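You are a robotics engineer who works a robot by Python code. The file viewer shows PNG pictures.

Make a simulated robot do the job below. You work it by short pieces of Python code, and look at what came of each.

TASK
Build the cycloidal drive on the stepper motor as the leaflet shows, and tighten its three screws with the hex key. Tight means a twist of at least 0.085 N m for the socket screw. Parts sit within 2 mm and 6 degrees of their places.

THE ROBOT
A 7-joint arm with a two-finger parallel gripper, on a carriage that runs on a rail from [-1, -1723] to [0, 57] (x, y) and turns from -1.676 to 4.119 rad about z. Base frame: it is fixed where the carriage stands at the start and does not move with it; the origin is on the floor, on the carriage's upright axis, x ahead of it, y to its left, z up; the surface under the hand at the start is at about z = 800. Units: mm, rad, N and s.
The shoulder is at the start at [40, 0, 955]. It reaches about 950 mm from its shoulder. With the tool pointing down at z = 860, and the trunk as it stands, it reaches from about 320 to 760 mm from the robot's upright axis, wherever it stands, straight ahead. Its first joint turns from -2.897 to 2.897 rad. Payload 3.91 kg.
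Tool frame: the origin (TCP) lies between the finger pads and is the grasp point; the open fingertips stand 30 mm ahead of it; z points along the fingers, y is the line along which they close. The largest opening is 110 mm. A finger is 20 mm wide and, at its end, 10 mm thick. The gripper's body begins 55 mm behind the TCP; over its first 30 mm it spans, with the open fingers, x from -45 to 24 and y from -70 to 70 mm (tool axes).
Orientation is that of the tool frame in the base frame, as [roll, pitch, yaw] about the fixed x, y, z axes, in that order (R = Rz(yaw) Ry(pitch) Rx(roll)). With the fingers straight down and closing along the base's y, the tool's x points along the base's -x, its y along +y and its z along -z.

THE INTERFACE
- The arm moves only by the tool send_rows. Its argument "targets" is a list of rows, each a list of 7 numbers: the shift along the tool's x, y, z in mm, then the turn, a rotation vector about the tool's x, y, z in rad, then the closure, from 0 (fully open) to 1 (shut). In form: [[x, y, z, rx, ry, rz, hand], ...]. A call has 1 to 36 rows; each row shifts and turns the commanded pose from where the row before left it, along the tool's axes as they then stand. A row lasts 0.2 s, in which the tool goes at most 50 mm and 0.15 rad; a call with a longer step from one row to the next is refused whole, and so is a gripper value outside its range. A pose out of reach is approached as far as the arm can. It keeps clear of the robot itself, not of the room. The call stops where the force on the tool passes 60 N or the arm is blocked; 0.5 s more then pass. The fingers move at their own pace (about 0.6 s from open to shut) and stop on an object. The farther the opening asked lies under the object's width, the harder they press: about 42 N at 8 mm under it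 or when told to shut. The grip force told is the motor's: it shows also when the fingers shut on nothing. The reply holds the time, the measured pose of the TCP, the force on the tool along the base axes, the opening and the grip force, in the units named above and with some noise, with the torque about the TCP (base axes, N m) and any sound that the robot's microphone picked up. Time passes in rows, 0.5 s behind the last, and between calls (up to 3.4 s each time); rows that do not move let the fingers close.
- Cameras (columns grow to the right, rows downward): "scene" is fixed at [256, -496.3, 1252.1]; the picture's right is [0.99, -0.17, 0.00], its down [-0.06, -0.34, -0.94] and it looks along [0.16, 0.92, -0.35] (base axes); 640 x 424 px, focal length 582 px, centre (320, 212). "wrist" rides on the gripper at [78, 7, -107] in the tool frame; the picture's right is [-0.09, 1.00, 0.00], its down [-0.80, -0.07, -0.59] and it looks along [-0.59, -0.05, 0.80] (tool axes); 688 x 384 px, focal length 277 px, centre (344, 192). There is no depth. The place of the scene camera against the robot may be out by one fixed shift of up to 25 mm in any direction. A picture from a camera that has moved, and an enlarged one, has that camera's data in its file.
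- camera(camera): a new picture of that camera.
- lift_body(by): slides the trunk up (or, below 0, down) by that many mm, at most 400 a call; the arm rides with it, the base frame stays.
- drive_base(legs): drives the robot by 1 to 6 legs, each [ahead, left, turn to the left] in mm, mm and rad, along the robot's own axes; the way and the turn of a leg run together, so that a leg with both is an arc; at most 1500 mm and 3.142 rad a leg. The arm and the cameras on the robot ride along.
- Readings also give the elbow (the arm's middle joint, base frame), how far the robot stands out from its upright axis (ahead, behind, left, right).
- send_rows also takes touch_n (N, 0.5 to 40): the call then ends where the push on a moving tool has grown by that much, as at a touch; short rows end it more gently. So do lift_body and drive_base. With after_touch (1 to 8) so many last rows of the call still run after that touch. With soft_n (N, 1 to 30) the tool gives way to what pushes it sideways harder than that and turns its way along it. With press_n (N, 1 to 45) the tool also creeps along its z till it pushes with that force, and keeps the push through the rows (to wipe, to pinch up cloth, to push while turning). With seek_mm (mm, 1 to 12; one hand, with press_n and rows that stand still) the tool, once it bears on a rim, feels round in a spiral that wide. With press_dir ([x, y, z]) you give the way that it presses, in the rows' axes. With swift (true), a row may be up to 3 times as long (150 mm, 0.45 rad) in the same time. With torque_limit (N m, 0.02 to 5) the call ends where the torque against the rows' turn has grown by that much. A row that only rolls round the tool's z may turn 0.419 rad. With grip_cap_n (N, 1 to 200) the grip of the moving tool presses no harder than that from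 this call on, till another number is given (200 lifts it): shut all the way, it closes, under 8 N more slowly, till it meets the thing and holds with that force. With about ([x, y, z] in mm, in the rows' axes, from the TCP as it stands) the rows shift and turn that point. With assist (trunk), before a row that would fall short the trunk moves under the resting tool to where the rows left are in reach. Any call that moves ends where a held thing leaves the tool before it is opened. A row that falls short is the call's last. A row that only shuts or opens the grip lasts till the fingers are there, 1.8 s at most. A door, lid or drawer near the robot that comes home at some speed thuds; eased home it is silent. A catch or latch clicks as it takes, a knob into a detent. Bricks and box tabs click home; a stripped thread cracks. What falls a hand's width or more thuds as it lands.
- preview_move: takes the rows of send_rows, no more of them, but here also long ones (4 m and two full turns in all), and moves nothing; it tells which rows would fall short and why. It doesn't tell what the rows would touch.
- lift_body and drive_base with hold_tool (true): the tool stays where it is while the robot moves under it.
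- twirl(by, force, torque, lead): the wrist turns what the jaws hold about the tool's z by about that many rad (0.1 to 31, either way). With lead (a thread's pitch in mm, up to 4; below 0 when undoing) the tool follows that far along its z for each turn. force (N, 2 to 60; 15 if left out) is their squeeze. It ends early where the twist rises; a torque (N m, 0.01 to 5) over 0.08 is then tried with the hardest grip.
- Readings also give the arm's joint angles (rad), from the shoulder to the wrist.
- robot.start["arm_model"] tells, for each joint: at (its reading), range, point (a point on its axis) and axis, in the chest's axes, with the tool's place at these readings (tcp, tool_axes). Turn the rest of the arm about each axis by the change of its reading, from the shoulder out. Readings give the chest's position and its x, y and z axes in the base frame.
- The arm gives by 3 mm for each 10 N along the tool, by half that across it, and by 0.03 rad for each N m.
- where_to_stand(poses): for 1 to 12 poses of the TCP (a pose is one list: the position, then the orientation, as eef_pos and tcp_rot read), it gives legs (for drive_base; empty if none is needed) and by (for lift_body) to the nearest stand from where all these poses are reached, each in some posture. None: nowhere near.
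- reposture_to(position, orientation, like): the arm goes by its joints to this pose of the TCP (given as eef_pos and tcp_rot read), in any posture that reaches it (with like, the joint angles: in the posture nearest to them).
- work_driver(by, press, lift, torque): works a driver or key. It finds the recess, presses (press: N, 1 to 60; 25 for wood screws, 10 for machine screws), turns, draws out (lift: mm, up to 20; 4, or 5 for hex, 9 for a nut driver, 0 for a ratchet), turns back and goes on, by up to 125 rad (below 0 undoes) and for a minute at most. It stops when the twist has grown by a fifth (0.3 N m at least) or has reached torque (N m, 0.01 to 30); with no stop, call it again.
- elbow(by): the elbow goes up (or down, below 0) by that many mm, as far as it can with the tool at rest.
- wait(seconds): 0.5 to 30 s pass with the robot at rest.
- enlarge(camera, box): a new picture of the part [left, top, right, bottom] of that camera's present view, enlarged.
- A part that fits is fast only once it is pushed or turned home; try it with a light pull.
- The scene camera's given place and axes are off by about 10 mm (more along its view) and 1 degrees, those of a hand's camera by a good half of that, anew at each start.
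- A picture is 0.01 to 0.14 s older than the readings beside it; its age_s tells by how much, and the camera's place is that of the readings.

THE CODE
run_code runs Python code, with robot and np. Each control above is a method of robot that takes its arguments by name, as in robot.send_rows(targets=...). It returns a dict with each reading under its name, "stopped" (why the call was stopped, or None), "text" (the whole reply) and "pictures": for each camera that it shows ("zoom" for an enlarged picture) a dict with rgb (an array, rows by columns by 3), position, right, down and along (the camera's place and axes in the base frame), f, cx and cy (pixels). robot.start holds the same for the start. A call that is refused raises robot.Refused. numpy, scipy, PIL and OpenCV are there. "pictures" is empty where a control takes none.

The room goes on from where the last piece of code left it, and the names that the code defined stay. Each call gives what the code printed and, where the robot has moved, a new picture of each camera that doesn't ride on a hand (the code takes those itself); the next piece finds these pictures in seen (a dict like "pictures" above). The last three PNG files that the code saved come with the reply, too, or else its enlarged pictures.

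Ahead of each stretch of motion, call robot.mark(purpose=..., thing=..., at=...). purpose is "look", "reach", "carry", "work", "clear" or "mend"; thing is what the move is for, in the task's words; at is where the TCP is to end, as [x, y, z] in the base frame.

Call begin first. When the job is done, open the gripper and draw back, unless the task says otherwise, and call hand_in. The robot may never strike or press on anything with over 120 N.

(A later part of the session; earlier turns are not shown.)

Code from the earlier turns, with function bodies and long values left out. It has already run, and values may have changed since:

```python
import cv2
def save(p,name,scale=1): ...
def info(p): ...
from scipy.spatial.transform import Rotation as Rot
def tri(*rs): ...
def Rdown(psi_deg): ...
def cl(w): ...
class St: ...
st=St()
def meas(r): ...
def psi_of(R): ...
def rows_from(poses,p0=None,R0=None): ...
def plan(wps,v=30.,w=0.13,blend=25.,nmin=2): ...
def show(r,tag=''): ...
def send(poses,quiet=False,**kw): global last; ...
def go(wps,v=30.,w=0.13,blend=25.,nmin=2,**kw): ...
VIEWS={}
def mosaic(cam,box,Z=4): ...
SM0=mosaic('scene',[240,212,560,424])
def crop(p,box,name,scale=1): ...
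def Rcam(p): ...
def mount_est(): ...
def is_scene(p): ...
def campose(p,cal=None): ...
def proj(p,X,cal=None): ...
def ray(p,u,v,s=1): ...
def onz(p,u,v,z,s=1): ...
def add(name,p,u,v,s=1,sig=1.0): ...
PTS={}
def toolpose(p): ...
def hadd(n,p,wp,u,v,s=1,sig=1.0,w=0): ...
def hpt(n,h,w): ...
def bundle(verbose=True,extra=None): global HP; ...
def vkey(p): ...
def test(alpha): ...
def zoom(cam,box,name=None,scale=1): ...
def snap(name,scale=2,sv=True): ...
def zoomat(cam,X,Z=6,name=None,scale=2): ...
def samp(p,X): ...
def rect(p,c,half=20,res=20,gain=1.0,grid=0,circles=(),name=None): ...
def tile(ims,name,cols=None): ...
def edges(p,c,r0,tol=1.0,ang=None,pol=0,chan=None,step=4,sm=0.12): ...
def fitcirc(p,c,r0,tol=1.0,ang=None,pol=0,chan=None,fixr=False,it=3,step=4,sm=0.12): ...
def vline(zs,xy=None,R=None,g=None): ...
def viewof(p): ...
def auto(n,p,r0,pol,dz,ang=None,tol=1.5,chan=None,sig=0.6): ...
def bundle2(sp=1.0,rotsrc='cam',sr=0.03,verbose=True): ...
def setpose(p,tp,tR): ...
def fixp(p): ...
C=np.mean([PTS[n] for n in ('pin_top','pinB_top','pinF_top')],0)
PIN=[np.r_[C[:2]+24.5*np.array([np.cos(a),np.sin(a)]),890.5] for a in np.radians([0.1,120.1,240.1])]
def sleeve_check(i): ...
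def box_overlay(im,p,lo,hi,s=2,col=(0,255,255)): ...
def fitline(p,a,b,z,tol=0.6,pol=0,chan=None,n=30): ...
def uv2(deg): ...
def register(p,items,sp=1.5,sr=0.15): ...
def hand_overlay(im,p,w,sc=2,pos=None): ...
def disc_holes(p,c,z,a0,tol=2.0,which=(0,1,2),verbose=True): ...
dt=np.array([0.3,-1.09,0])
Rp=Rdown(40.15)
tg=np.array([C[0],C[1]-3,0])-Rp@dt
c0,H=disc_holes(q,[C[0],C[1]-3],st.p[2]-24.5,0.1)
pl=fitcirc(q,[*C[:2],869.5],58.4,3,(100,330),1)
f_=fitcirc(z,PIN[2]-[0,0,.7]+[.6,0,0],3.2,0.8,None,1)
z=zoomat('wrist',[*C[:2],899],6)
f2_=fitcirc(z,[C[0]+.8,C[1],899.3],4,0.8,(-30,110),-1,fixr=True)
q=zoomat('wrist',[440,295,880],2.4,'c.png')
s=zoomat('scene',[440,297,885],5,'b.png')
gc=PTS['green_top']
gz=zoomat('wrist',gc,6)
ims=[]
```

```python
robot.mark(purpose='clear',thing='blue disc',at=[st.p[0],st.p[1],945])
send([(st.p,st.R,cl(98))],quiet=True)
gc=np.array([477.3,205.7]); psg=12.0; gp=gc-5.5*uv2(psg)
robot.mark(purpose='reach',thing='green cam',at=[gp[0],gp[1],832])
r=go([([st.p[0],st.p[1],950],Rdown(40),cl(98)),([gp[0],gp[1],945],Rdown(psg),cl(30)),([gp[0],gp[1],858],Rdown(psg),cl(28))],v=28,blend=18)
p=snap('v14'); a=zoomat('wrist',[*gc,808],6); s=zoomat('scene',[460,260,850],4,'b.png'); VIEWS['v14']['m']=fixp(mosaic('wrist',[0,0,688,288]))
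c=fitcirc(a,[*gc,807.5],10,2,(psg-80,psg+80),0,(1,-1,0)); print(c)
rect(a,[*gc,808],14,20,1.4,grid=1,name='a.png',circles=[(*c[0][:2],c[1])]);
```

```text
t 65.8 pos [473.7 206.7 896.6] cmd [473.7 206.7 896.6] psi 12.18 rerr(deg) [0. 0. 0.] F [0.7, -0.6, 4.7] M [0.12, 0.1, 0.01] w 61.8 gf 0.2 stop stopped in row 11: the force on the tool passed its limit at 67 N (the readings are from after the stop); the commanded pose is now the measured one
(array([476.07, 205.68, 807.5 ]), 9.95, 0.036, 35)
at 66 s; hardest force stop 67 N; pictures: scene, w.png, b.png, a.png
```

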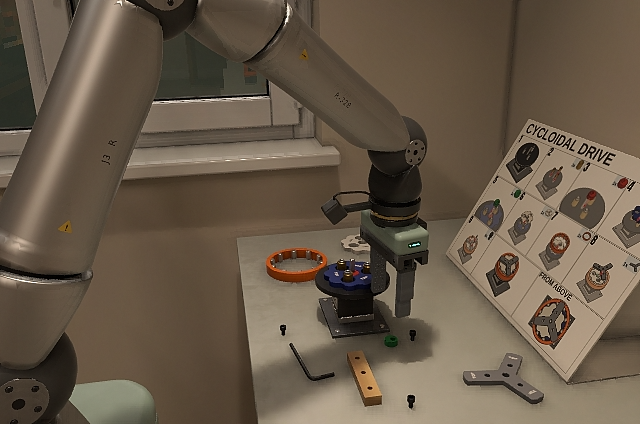

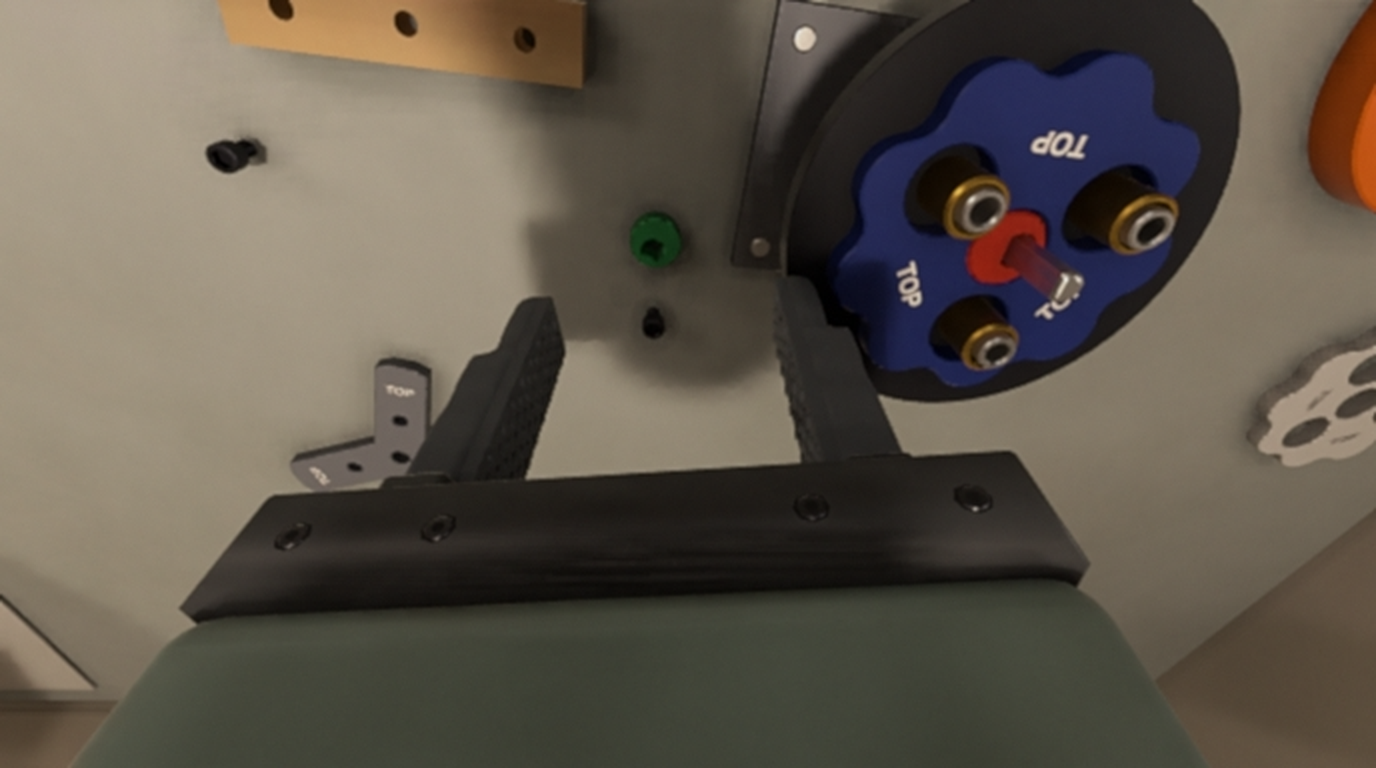

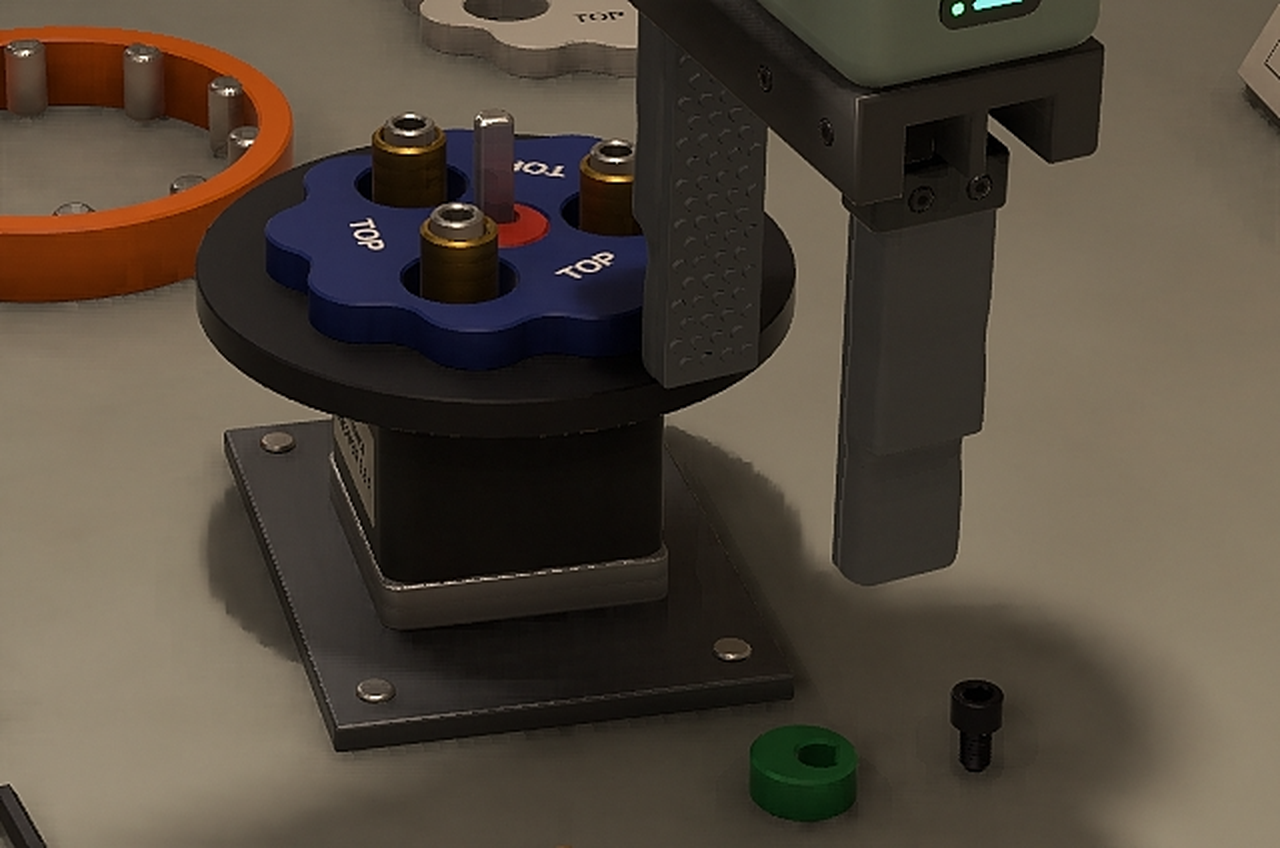

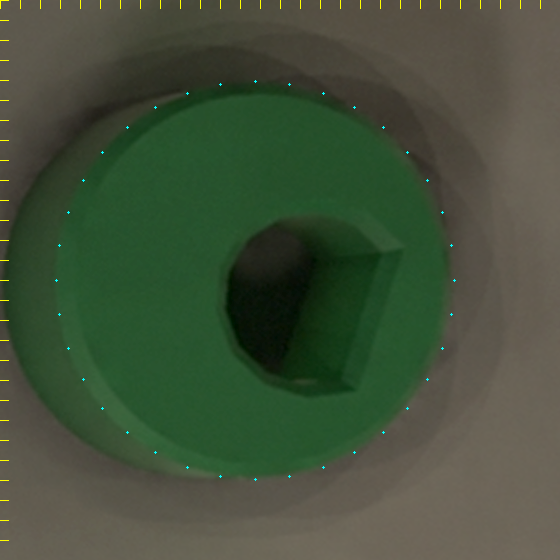

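```python
robot.mark(purpose='mend',thing='green cam',at=[gp[0],gp[1],832])
r=send([(st.p+[0,-1.5,5],Rdown(psg),cl(28)),(np.array([gp[0]+.5,gp[1],902]),Rdown(psg),cl(28)),(np.array([gp[0]+.5,gp[1],902]),Rdown(psg),cl(28))],grip_cap_n=200)
SM4=mosaic('scene',[240,212,560,424])
def shift_at(A,B,X,h=25):
    u,v=np.round(proj(A,X)).astype(int); f=lambda P:cv2.cvtColor(P['rgb'][v-h:v+h,u-h:u+h],cv2.COLOR_RGB2GRAY).astype(np.float32)
    return np.round(cv2.phaseCorrelate(f(A),f(B),cv2.createHanningWindow((2*h,2*h),cv2.CV_32F))[0],2)
for n in ('bolt','bolt2','pinF_top','pinB_top','green_top','screwA_top','screwB_top','screwC_top','blk2'): print(n,shift_at(SM0,SM4,PTS[n],14))
m=fixp(mosaic('wrist',[172,0,688,288])); it=[]
for n,r0,dz,pol in [('bolt2',3.3,0.3,-1),('bolt',3.3,0.3,-1),('blk1',3.3,0,1)]:
    c_=fitcirc(m,PTS[n]-[0,0,dz],r0,2,None,pol); print(n,c_[0]-PTS[n],c_[1:]); it.append((PTS[n]-[0,0,dz],c_[0]))
for i in range(3):
    c_=fitcirc(m,PIN[i]-[0,0,.7],3.2,1.8,None,1); print(i,c_[0]-PIN[i],c_[1:]); it.append((PIN[i]-[0,0,.7],c_[0]))
x=register(m,it)
a=zoomat('wrist',[*gc,808],6); c=fitcirc(a,[*gc,807.5],10,2,(psg-80,psg+80),0,(1,-1,0)); print(c)
rect(m,[*C[:2],878],55,7,1.5,grid=10,name='a.png');
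```

```text
t 66.5 pos [472.7 203.3 904.7] cmd [472.42 204.56 902.  ] psi 12.01 rerr(deg) [-0.33 -0.25  0.01] F [0.1, 0.9, 0.2] M [-0.01, 0.02, 0.0] w 28.1 gf 0.1 stop None
bolt [-0.18 -0.15]
bolt2 [0.2  0.15]
pinF_top [ 0.05 -0.07]
pinB_top [ 0.03 -0.  ]
green_top [ 0.22 -0.37]
screwA_top [ 0.09 -0.11]
screwB_top [0.29 0.04]
screwC_top [-0.07  0.02]
blk2 [-0.   -0.04]
bolt2 [-1.2   0.77 -0.3 ] (3.14, 0.052, 66)
bolt [-1.89  0.43 -0.3 ] (3.48, 0.043, 70)
blk1 [-1.37  1.6   0.  ] (3.34, 0.013, 90)
0 [-2.19 -1.14 -0.7 ] (3.1, 0.014, 90)
1 [-1.57 -1.22 -0.7 ] (3.12, 0.026, 72)
2 [-1.73 -0.77 -0.7 ] (3.18, 0.027, 67)
hand offset [ 1.07 -0.67  2.62] rot [-0.19  0.02  0.09] res [0.23 0.06 0.05 0.14 0.07 0.15]
(array([473.97, 204.9 , 807.5 ]), 11.81, 0.051, 28)
at 67 s; pictures: scene, a.png
```

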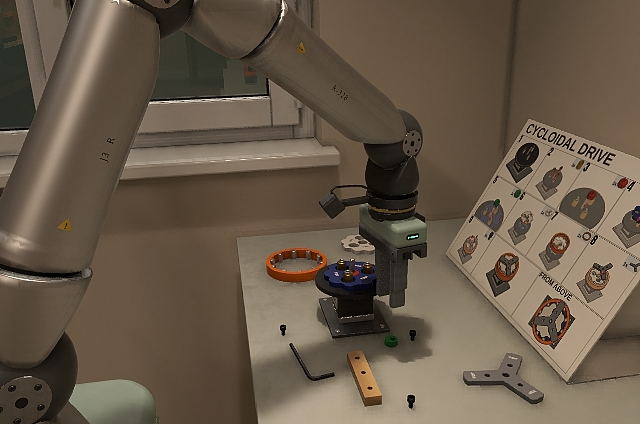

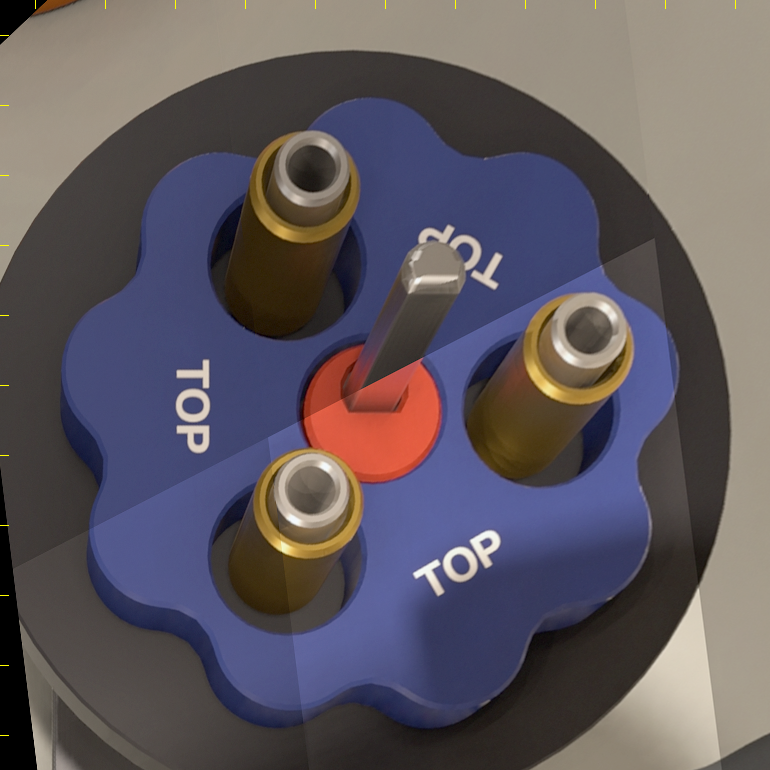

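```python
st.p=st.p+x[:3]; st.R=Rot.from_rotvec(np.radians([-0.22,-0.03,0.05])).as_matrix()@st.R
robot.mark(purpose='reach',thing='green cam',at=[gp[0],gp[1],832])
r=go([([gp[0],gp[1],855],Rdown(psg),cl(28))],v=18)
a=zoomat('wrist',[*gc,808],6); c=fitcirc(a,[*gc,807.5],10,1.5,(psg-80,psg+80),0,(1,-1,0)); print(c)
assert np.linalg.norm(c[0][:2]-gc)<1.6 and abs(c[1]-9.95)<0.25
gp=c[0][:2]-5.5*uv2(psg)
r=go([([gp[0],gp[1],832.2],Rdown(psg),cl(28))],v=12,touch_n=6)
a=zoomat('wrist',[*gc,808],6); c=fitcirc(a,[*c[0][:2],807.5],10,1.5,(psg-70,psg+70),0,(1,-1,0)); print(c, 'in tool',(c[0]-st.p)@st.R)
assert not r['stopped'] and abs(((c[0]-st.p)@st.R)[0]+5.5)<1.2
r=send([(st.p,st.R,1.0)],grip_cap_n=15)
a=zoomat('wrist',[*gc,808],6); c=fitcirc(a,c[0],9.95,1.5,(psg-50,psg+50),0,(1,-1,0),fixr=True); print(c, 'in tool',(c[0]-st.p)@st.R)
hc=c[0][:2]+3*uv2(-18); print(fitline(a,hc+2.5*uv2(-18)-2.3*uv2(72),hc+2.5*uv2(-18)+2.3*uv2(72),808,0.7))
rect(a,c[0]+[0,0,.5],14,24,1.6,grid=1,name='a.png',circles=[(*c[0][:2],10),(*hc,5)]);
```

```text
t 68.0 pos [473.4 204.9 852.5] cmd [471.92 204.56 855.  ] psi 12.01 rerr(deg) [-0.33 -0.25  0.01] F [0.3, -1.0, -0.1] M [0.02, 0.02, 0.01] w 28.1 gf 0.1 stop None
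(array([477.88, 205.79, 807.5 ]), 10.09, 0.034, 35)
 t 69.3 pos [473.7 204.1 832.9] cmd [472.5  204.65 832.2 ] psi 12.01 rerr(deg) [-0.33 -0.25  0.01] F [0.8, -0.9, -0.3] M [-0.01, 0.01, 0.0] w 28.1 gf 0.1 stop None
(array([477.01, 206.5 , 807.5 ]), 10.16, 0.046, 28) in tool [-4.79  0.87 24.7 ]
 t 70.5 pos [473.7 204.1 832.9] cmd [472.5  204.65 832.2 ] psi 12.01 rerr(deg) [-0.33 -0.25  0.01] F [0.1, -0.1, -0.4] M [0.0, 0.0, -0.01] w 19.2 gf 12.0 stop None
(array([477.41, 205.83, 807.5 ]), 9.95, 0.068, 18) in tool [-5.04  0.14 24.7 ]
(array([482.26, 201.84]), array([483.47, 206.28]), 74.81, 0.086)
at 70 s; pictures: scene, a.png
```

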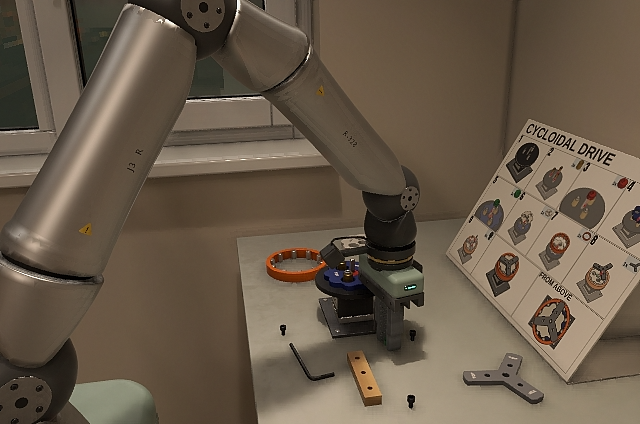

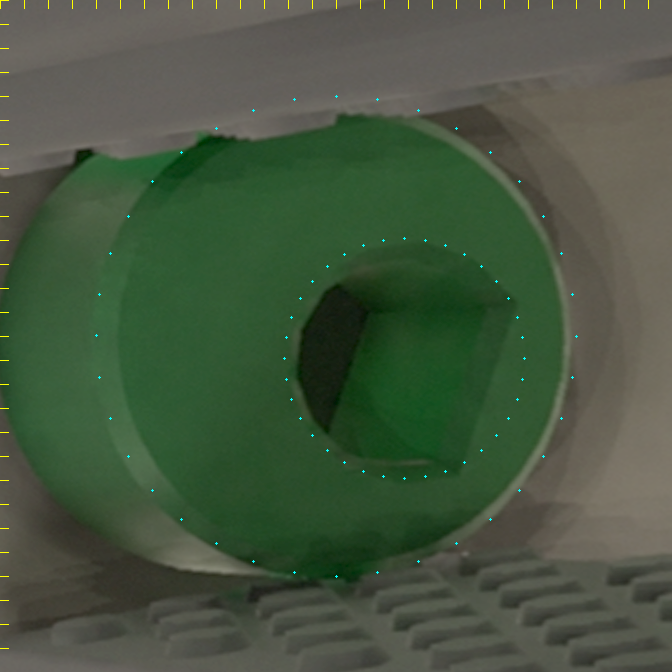

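```python
Rp=Rdown(-60); tg=np.array([C[0],C[1]+3,0])-Rp@np.array([-5.05,0.1,0])
robot.mark(purpose='carry',thing='green cam',at=[tg[0],tg[1],910])
r=go([([st.p[0],st.p[1]-1,925],Rdown(5),1.0),([462,235,955],Rdown(-20),1.0),([tg[0],tg[1],953],Rp,1.0),([tg[0],tg[1],945],Rp,1.0)],v=28,w=0.14,blend=14)
q=zoomat('wrist',[440,297,900],3.5,'c.png'); q6=zoomat('wrist',[440,300,915],6); s=zoomat('scene',[440,297,905],6,'b.png')
z=zoomat('wrist',PIN[1],6); c_=fitcirc(z,PIN[1]-[0,0,.7],3.2,1.8,None,1); print(c_[0]-PIN[1],c_[1:])
zt=st.p[2]-24.2
c=fitcirc(q6,[C[0],C[1]+3,zt-.5],9.95,1.5,(-110,-10),0,(1,-1,0),fixr=True); print(c)
m=fixp(mosaic('wrist',[172,0,516,288]))
for an in ((190,260),(-20,50)): print('plate',fitcirc(m,[*C[:2],869.5],58.7,3,an,1,fixr=True))
tile([rect(q6,[*C[:2],zt],14,22,1.6,grid=1,circles=[(*c[0][:2],10),(*C[:2],5)]),rect(z,PIN[1]-[0,0,.7],14,22,1.6,grid=1,circles=[(*PIN[1][:2],5)])],'a.png')
```

```text
t 73.6 pos [438.5 304.9 944.5] cmd [437.56 304.46 945.  ] psi -60.14 rerr(deg) [-0.31 -0.14 -0.14] F [1.1, -0.8, -0.1] M [0.0, -0.01, 0.0] w 19.1 gf 12.5 stop None
[-0.26 -0.35 -0.7 ] (3.72, 0.065, 49)
(array([439.82, 300.06, 920.3 ]), 9.95, 0.032, 22)
plate (array([439.37, 296.39, 869.5 ]), 58.7, 0.013, 18)
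plate (array([439.96, 296.76, 869.5 ]), 58.7, 0.025, 18)
at 74 s; pictures: scene, c.png, b.png, a.png
```

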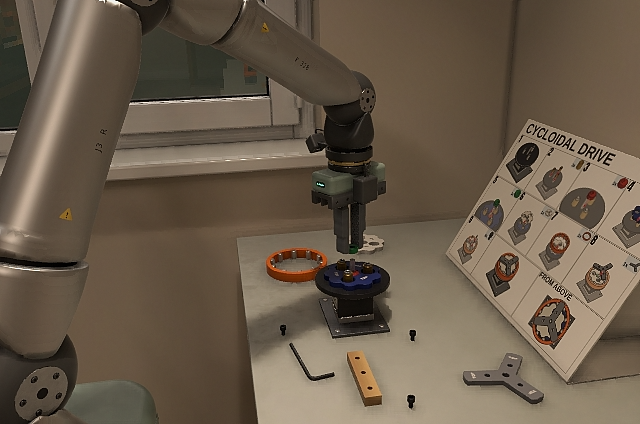

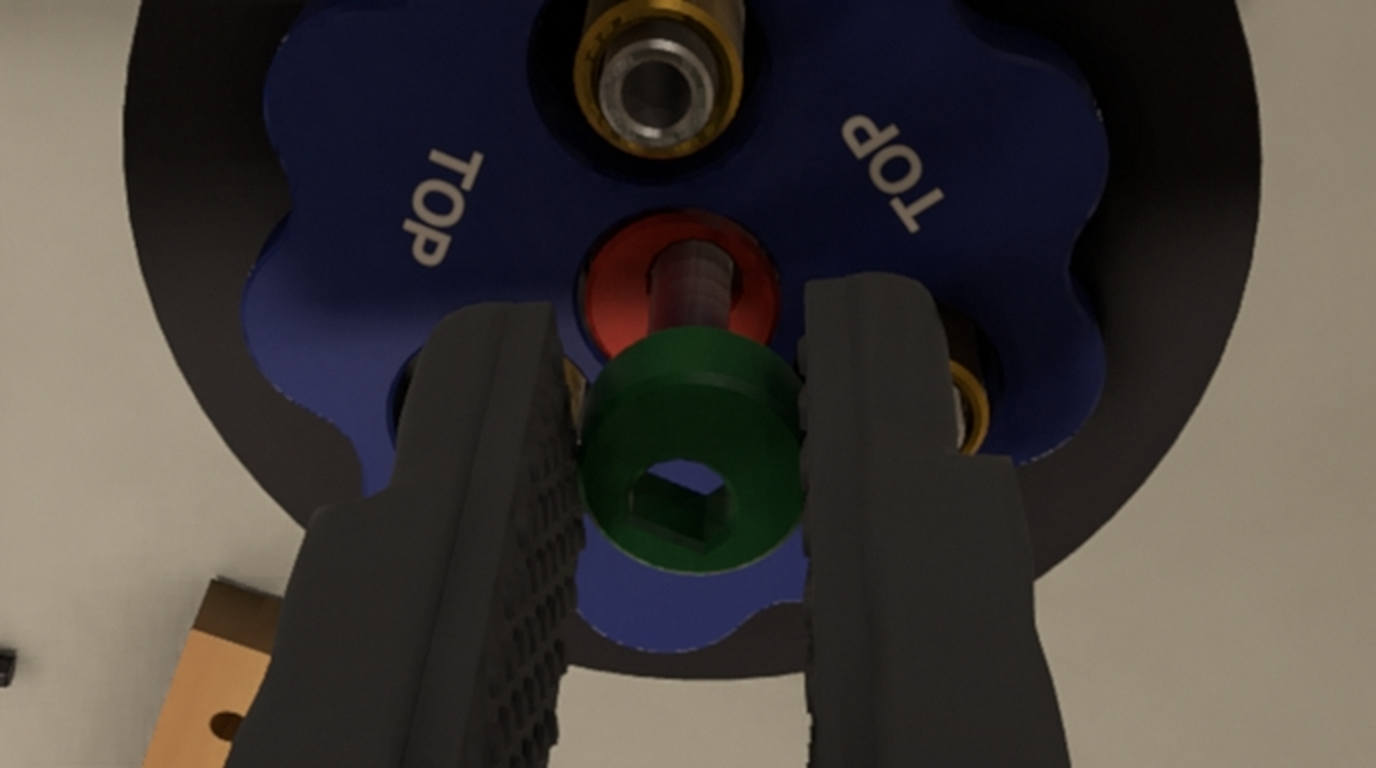

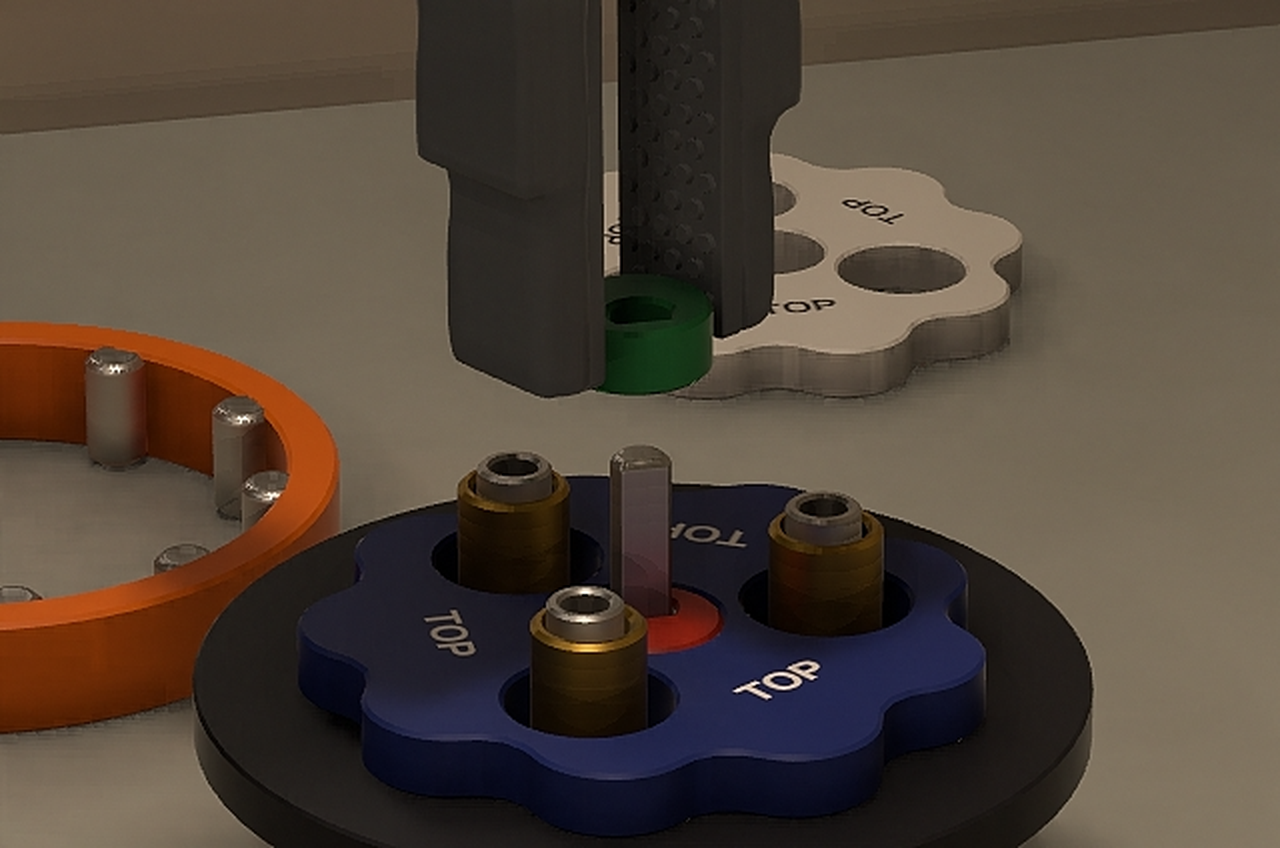

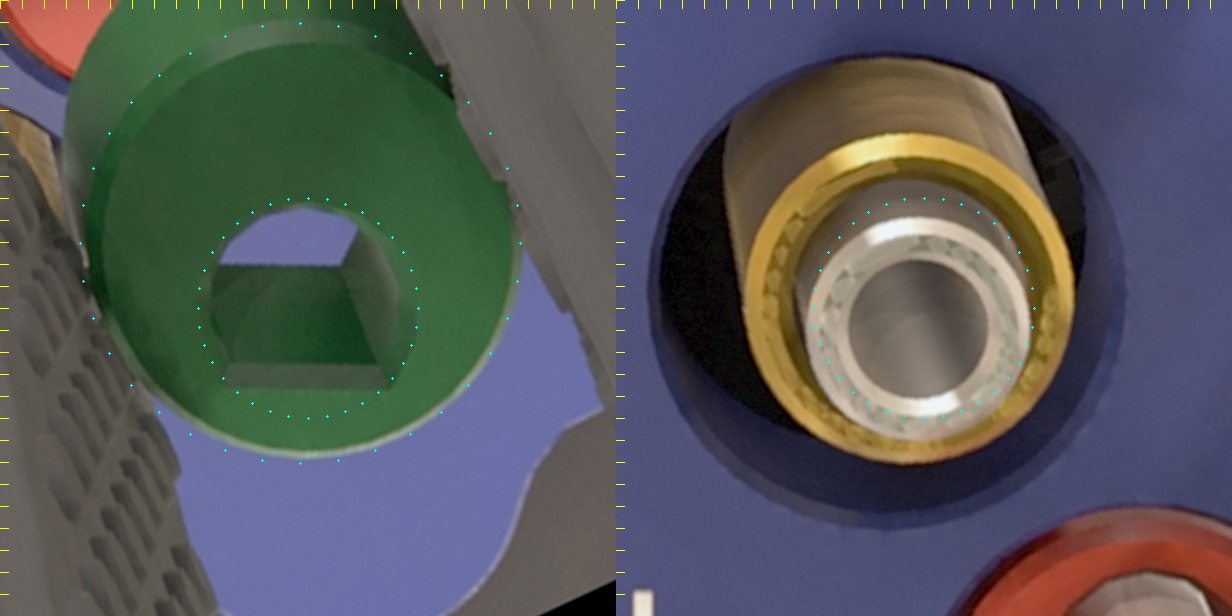

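```python
r=send(vline([941,937,934.5,932.5,930.5,928.5,925,921,917,913.5,911.5,910.3,909.6],xy=st.p[:2]+[-0.15,-0.7]),touch_n=6)
q=zoomat('wrist',[440,297,886],4,'c.png'); s=zoomat('scene',[440,297,890],6,'b.png')
wc_=np.array([526.2,572.0])
for ps in (8.5,28.5,48.5):
    print(ps,robot.where_to_stand(poses=[[wc_[0],wc_[1],832,*Rot.from_matrix(Rdown(ps)).as_euler('xyz')],[wc_[0],wc_[1],900,*Rot.from_matrix(Rdown(ps)).as_euler('xyz')],[440,300,910,*Rot.from_matrix(Rdown(ps+31.5)).as_euler('xyz')]])['text'])
print(robot.preview_move(targets=rows_from([(st.p+[0,0,45],st.R,0.5),(np.array([480,430,950.]),Rdown(-10),0.5),(np.array([*wc_,900]),Rdown(28.5),0.1),(np.array([*wc_,832]),Rdown(28.5),0.1)]))['text'])
```

```text
t 76.3 pos [437.8 303.7 910.7] cmd [437.41 303.76 909.6 ] psi -59.91 rerr(deg) [-0.14 -0.32  0.09] F [0.5, -0.1, 4.4] M [-0.01, 0.02, -0.02] w 19.2 gf 12.4 stop None
8.5 legs: [[0.0, 61.2, 0.0], [0.0, 0.0, 0.262]]
by: 100.0
28.5 legs: [[0.0, 61.2, 0.0], [0.0, 0.0, 0.262]]
by: 100.0
48.5 legs: [[0.0, 61.2, 0.0], [0.0, 0.0, 0.262]]
by: 100.0
would fall short: row 3, 4 (row 3: the arm is stretched; short by 26.0 mm and 0.105 rad; no clear posture reaches the last pose from here; it does with the tool turned by [0.506, -0.157, 0.0] rad about the base axes; with assist the robot looks for a place from which the rows are in reach)
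at 76 s; pictures: scene, c.png, b.png
```

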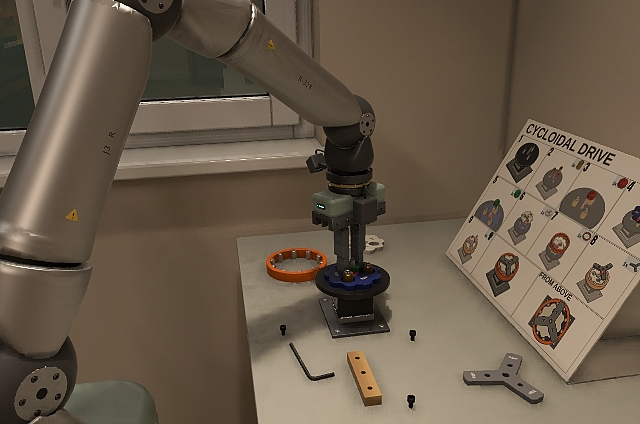

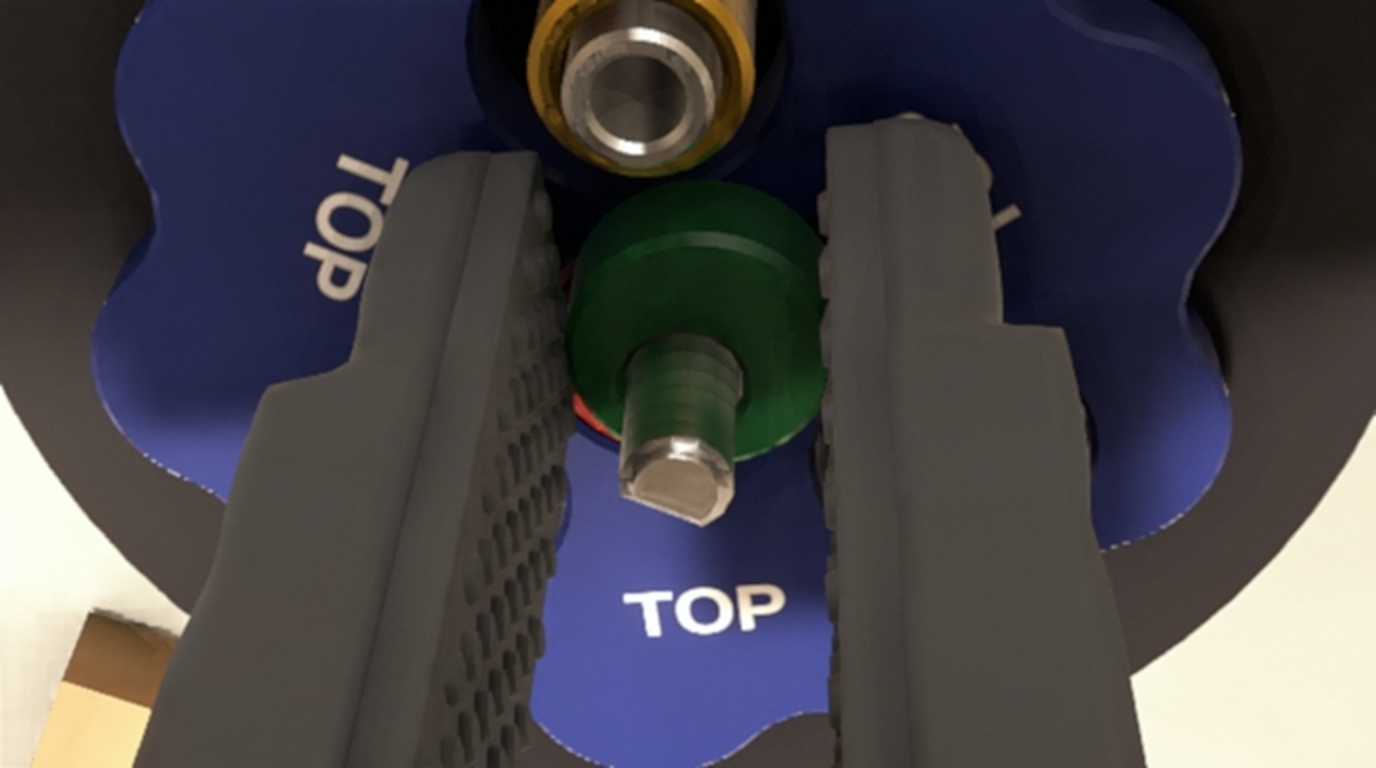

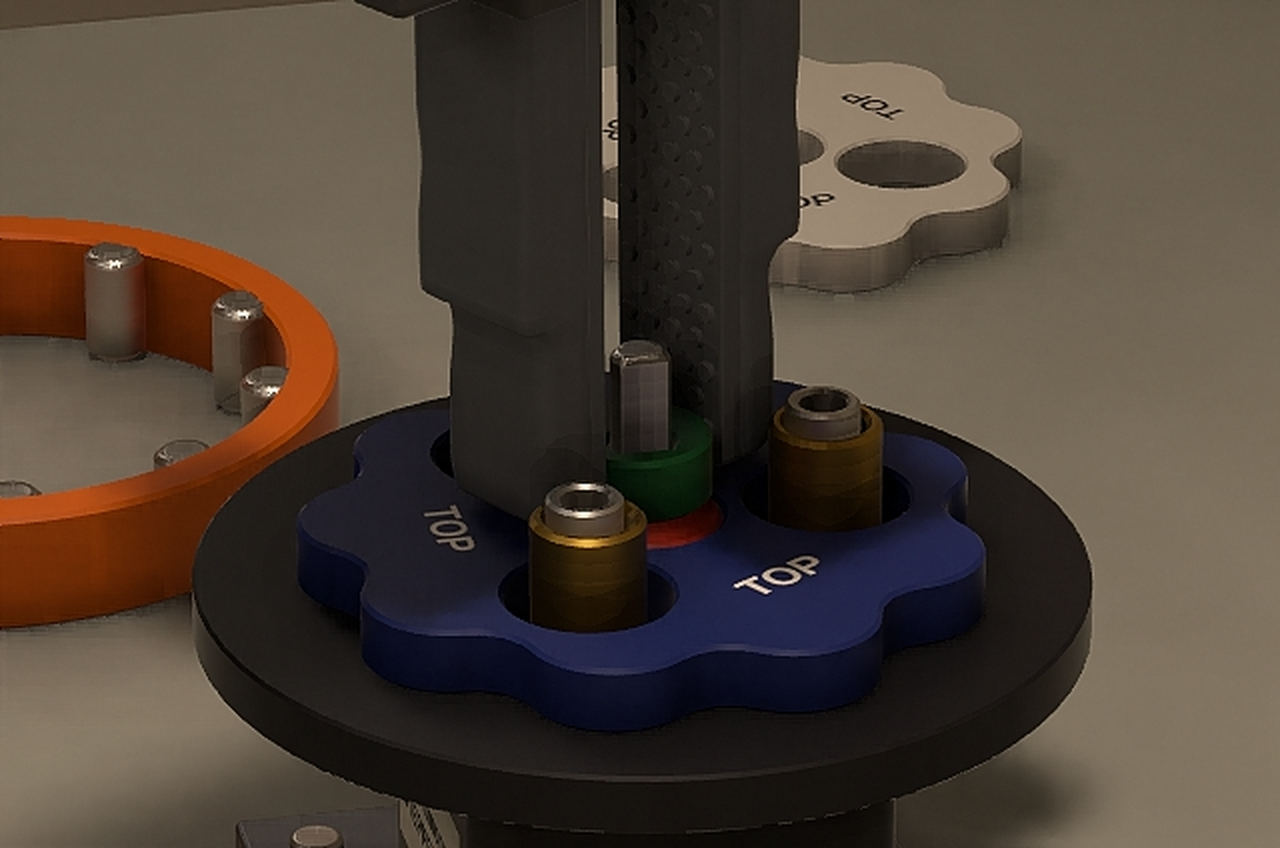

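```python
robot.mark(purpose='clear',thing='green cam',at=[st.p[0],st.p[1],980])
r=send([(st.p,st.R,cl(26))],grip_cap_n=200)
assert r['width']>24
r=robot.lift_body(by=70); last=r; print(r['text'])
robot.mark(purpose='reach',thing='white disc',at=[wc_[0],wc_[1],832])
r=robot.drive_base(legs=[[0,58,0]]); last=r; print(r['text'])
st.p=st.p+[0,58,70]; show(r)
m=fixp(mosaic('wrist',[172,0,516,288])); print(toolpose(dict(m,position=m['raw']))[0])
rect(m,[*C[:2],889.8],60,7,1.5,grid=10,name='a.png',circles=[(*P[:2],5) for P in PIN]);
```

```text
t 77.5 pos [437.8 303.6 910.7] cmd [437.41 303.76 909.6 ] psi -59.91 rerr(deg) [-0.2  -0.22  0.09] F [-0.4, -0.2, 0.1] M [-0.02, 0.02, 0.04] w 26.3 gf 0.1 stop None
time: 78.9
eef_pos: [437.7, 302.7, 980.7]
tcp_rot: [3.14, 0.005, 2.096]
ft_force: [-0.4, 0.3, -0.4]
moment: [-0.03, 0.01, 0.0]
width: 26.3
grasp_force: 0.0
joint angles: [-0.77, 0.407, -0.145, 1.78, 0.063, 0.96, 1.646]
elbow: [175.6, 122.3, 1358.7]
trunk travel left (down, up): [-471.0, 119.0]
robot x, y, heading: [1.1, -2.7, 0.0]
stands out: [498.0, 209.0, 401.0, 1933.0]
chest position: [-0.8, 0.8, 1025.3]
chest axes: [[1.0, 0.0, 0.0001], [0.0, 1.0, 0.0001], [-0.0001, -0.0001, 1.0]]
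stops so far: 1, the hardest at 67 N
time: 80.1
eef_pos: [438.4, 360.0, 980.1]
tcp_rot: [3.14, 0.005, 2.096]
ft_force: [1.0, -0.7, -0.4]
moment: [-0.03, -0.02, 0.0]
width: 26.3
grasp_force: 0.0
joint angles: [-0.77, 0.405, -0.145, 1.778, 0.063, 0.96, 1.646]
elbow: [177.8, 184.3, 1357.3]
trunk travel left (down, up): [-471.0, 119.0]
robot x, y, heading: [2.1, 57.1, 0.002]
stands out: [498.0, 209.0, 401.0, 1991.0]
chest position: [0.2, 58.2, 1025.2]
chest axes: [[1.0, 0.0, 0.0], [0.0, 1.0, -0.0001], [0.0, 0.0001, 1.0]]
stops so far: 1, the hardest at 67 N
 t 80.1 pos [438.4 360.  980.1] cmd [437.41 361.76 979.6 ] psi -59.91 rerr(deg) [-0.2  -0.22  0.09] F [1.0, -0.7, -0.4] M [-0.03, -0.02, 0.0] w 26.3 gf 0.0 stop None
[438.01 361.55 979.74]
at 80 s; pictures: scene, a.png
```

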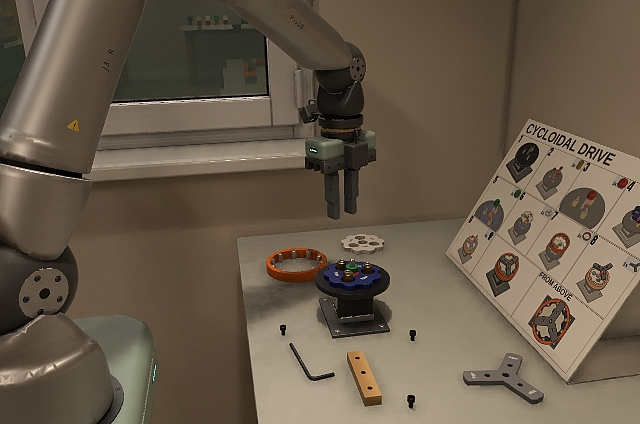

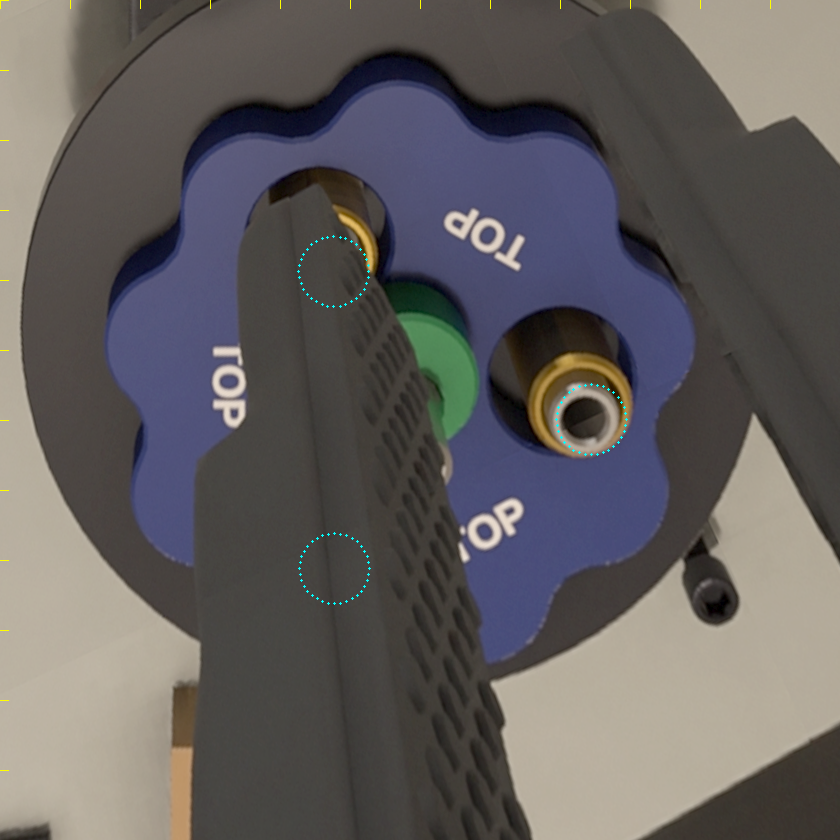

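```python
st.p=st.p+[0.7,-0.2,0]; st.R=Rot.from_rotvec([0,0,0.001]).as_matrix()@st.R
psw=28.5; gp=wc_+1.1*uv2(118.5)
P=plan([([gp[0]-12,gp[1]-25,930],Rdown(20),cl(103)),([gp[0],gp[1],866],Rdown(psw),cl(103))],v=30,w=0.14,blend=25)
pv=robot.preview_move(targets=rows_from(P)); print(pv['text'])
assert 'every row is in reach' in pv['text']
r=send(P); print(r['joint angles'])
p=snap('v15'); a=zoomat('wrist',[*wc_,808],2.6)
c0,H=disc_holes(a,wc_,807.4,88.5,tol=2.5)
rect(a,[*wc_,807.4],52,8,1.2,grid=10,name='a.png',circles=[(*c0[:2],10.3)]+[(*h,10.8) for h in H]);
```

```text
every row is in reach
 t 83.4 pos [526.3 571.8 866.5] cmd [525.68 572.97 866.  ] psi 28.57 rerr(deg) [-0.27 -0.41  0.07] F [-0.4, -0.6, 0.1] M [-0.01, 0.01, 0.01] w 102.9 gf 0.0 stop None
[-0.745, 1.114, 0.183, 0.822, -0.185, 1.218, 0.393]
centre (array([525.63, 571.99, 807.4 ]), 10.4, 0.063, 70)
 hole (array([526.37, 596.56, 807.4 ]), 10.96, 0.036, 80) 88.28 24.57
 hole (array([504.23, 560.22, 807.4 ]), 10.92, 0.024, 77) 88.81 24.42
 hole (array([546.57, 559.2 , 807.4 ]), 10.95, 0.044, 79) 88.58 24.54
at 83 s; pictures: scene, w.png, a.png
```

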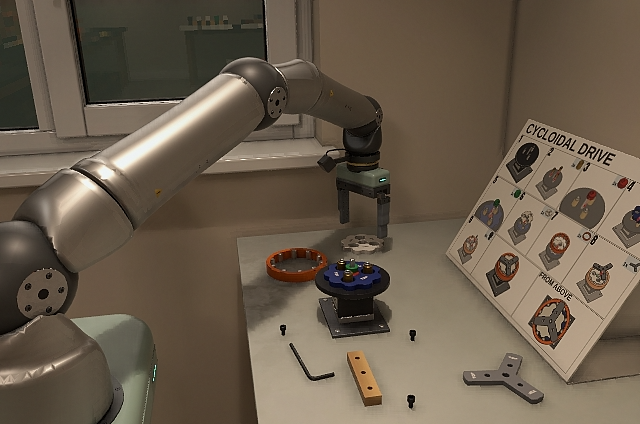

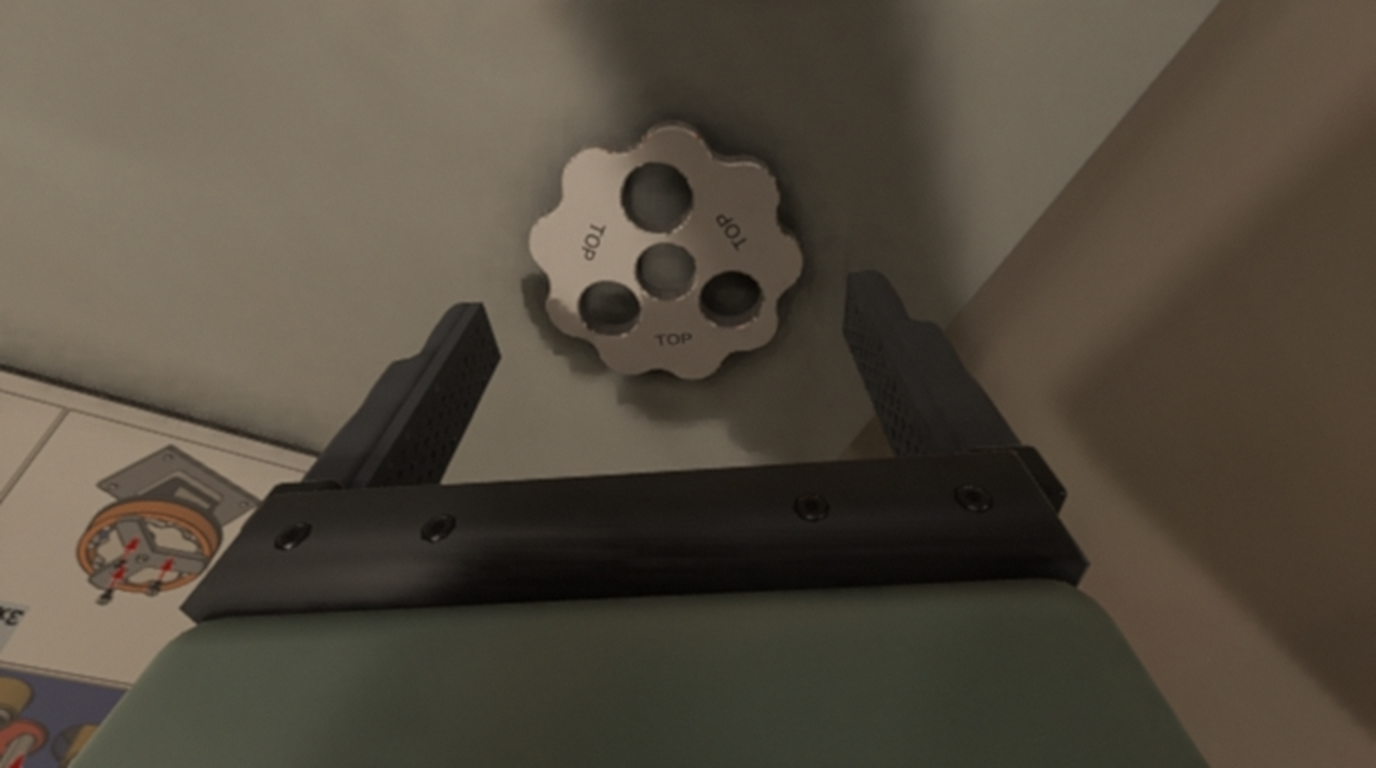

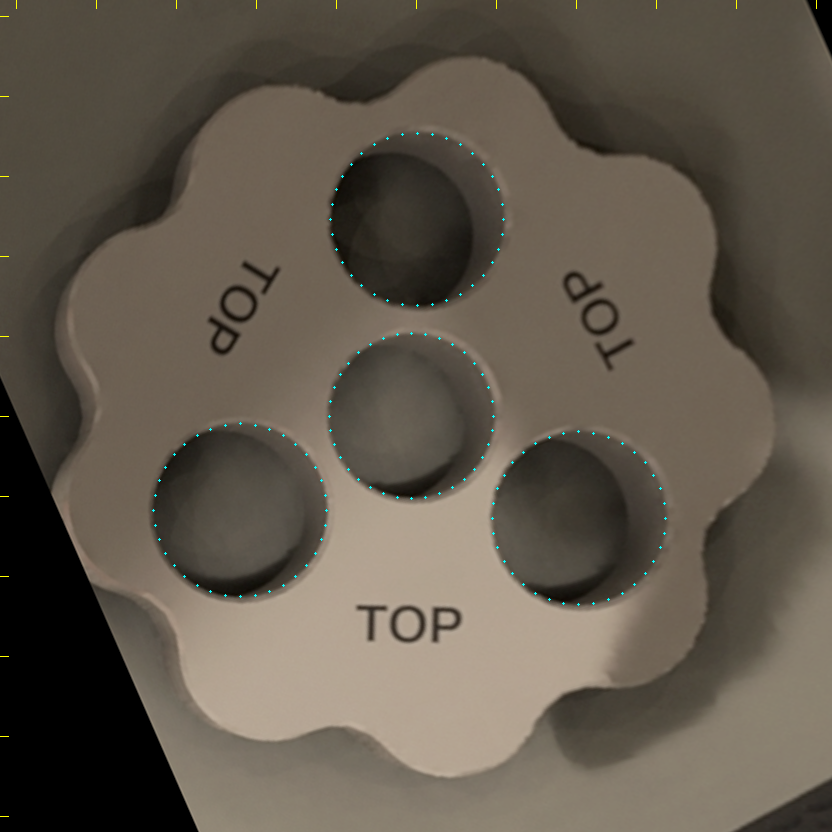

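```python
st.R=Rot.from_rotvec(np.radians([-0.15,-0.15,0])).as_matrix()@st.R
gp=c0[:2]+1.1*uv2(118.5)
r=go([([gp[0],gp[1],832.6],Rdown(28.55),cl(97))],v=15,touch_n=6)
assert not r['stopped']
a=zoomat('wrist',[*wc_,808],2.4); c1,H=disc_holes(a,c0[:2],807.6,88.5,verbose=False); print((c1-st.p)@st.R)
assert np.linalg.norm(c1[:2]-c0[:2])<2
r=send([(st.p,st.R,1.0)],grip_cap_n=20)
assert 85<r['width']<90
a=zoomat('wrist',[*wc_,808],2.4)
c0,H=disc_holes(a,c1[:2],807.8,88.5); dt=(c0-st.p)@st.R; print('in tool',dt)
ang=np.mean([np.degrees(np.arctan2(*(h-H.mean(0))[::-1]))%120 for h in H]); print(ang)
Rp=Rdown(28.55+120.1-ang); tg=np.array([C[0],C[1]+3,0])-Rp@(dt*[1,1,0])
robot.mark(purpose='carry',thing='white disc',at=[tg[0],tg[1],910])
r=go([([522,565,890],Rdown(30),1.0),([490,450,950],Rdown(45),1.0),([tg[0],tg[1],948],Rp,1.0),([tg[0],tg[1],939],Rp,1.0)],v=32,w=0.13,blend=20)
q=zoomat('wrist',[440,298,905],2.4,'c.png'); s=zoomat('scene',[440,297,900],5,'b.png')
c0,H=disc_holes(q,[C[0],C[1]+3],st.p[2]-dt[2],0.1)
z=zoomat('wrist',[*C[:2],899],4)
tile([rect(z,[*C[:2],889.8],32,11,1.6,grid=5,circles=[(*P[:2],5) for P in PIN]),rect(z,[*C[:2],899.3],16,22,1.6,grid=1,circles=[(*C[:2],4)])],'a.png')
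```

```text
t 85.2 pos [524.3 571.5 832.9] cmd [525.1  572.96 832.6 ] psi 28.51 rerr(deg) [ 0.24 -0.13 -0.04] F [-0.3, 0.0, -0.1] M [0.0, 0.0, -0.02] w 96.6 gf 0.0 stop None
[ 0.13 -2.18 25.  ]
 t 86.2 pos [524.3 571.5 833.3] cmd [525.1  572.96 832.6 ] psi 28.51 rerr(deg) [ 0.24 -0.13 -0.04] F [0.0, 0.5, 0.1] M [0.0, 0.03, -0.03] w 87.6 gf 16.6 stop None
centre (array([525.18, 572.07, 807.8 ]), 10.28, 0.045, 73)
 hole (array([525.72, 596.4 , 807.8 ]), 10.86, 0.027, 84) 88.74 24.34
 hole (array([503.83, 560.36, 807.8 ]), 10.85, 0.022, 83) 88.73 24.35
 hole (array([546.07, 559.43, 807.8 ]), 10.87, 0.023, 89) 88.82 24.42
in tool [ 0.36 -0.82 24.8 ]
88.76185433474996
 t 89.2 pos [440.  300.4 939.8] cmd [439.64 300.86 939.  ] psi 59.97 rerr(deg) [ 0.05 -0.14  0.08] F [0.2, -0.1, -0.8] M [-0.01, -0.02, -0.03] w 87.1 gf 20.7 stop None
centre (array([440.23, 300.13, 914.2 ]), 10.26, 0.023, 80)
 hole (array([464.65, 300.21, 914.2 ]), 10.84, 0.033, 77) 0.18 24.42
 hole (array([427.98, 321.18, 914.2 ]), 10.82, 0.033, 78) 0.19 24.35
 hole (array([428.06, 279.02, 914.2 ]), 10.85, 0.022, 75) 0.05 24.36
at 89 s; pictures: scene, c.png, b.png, a.png
```

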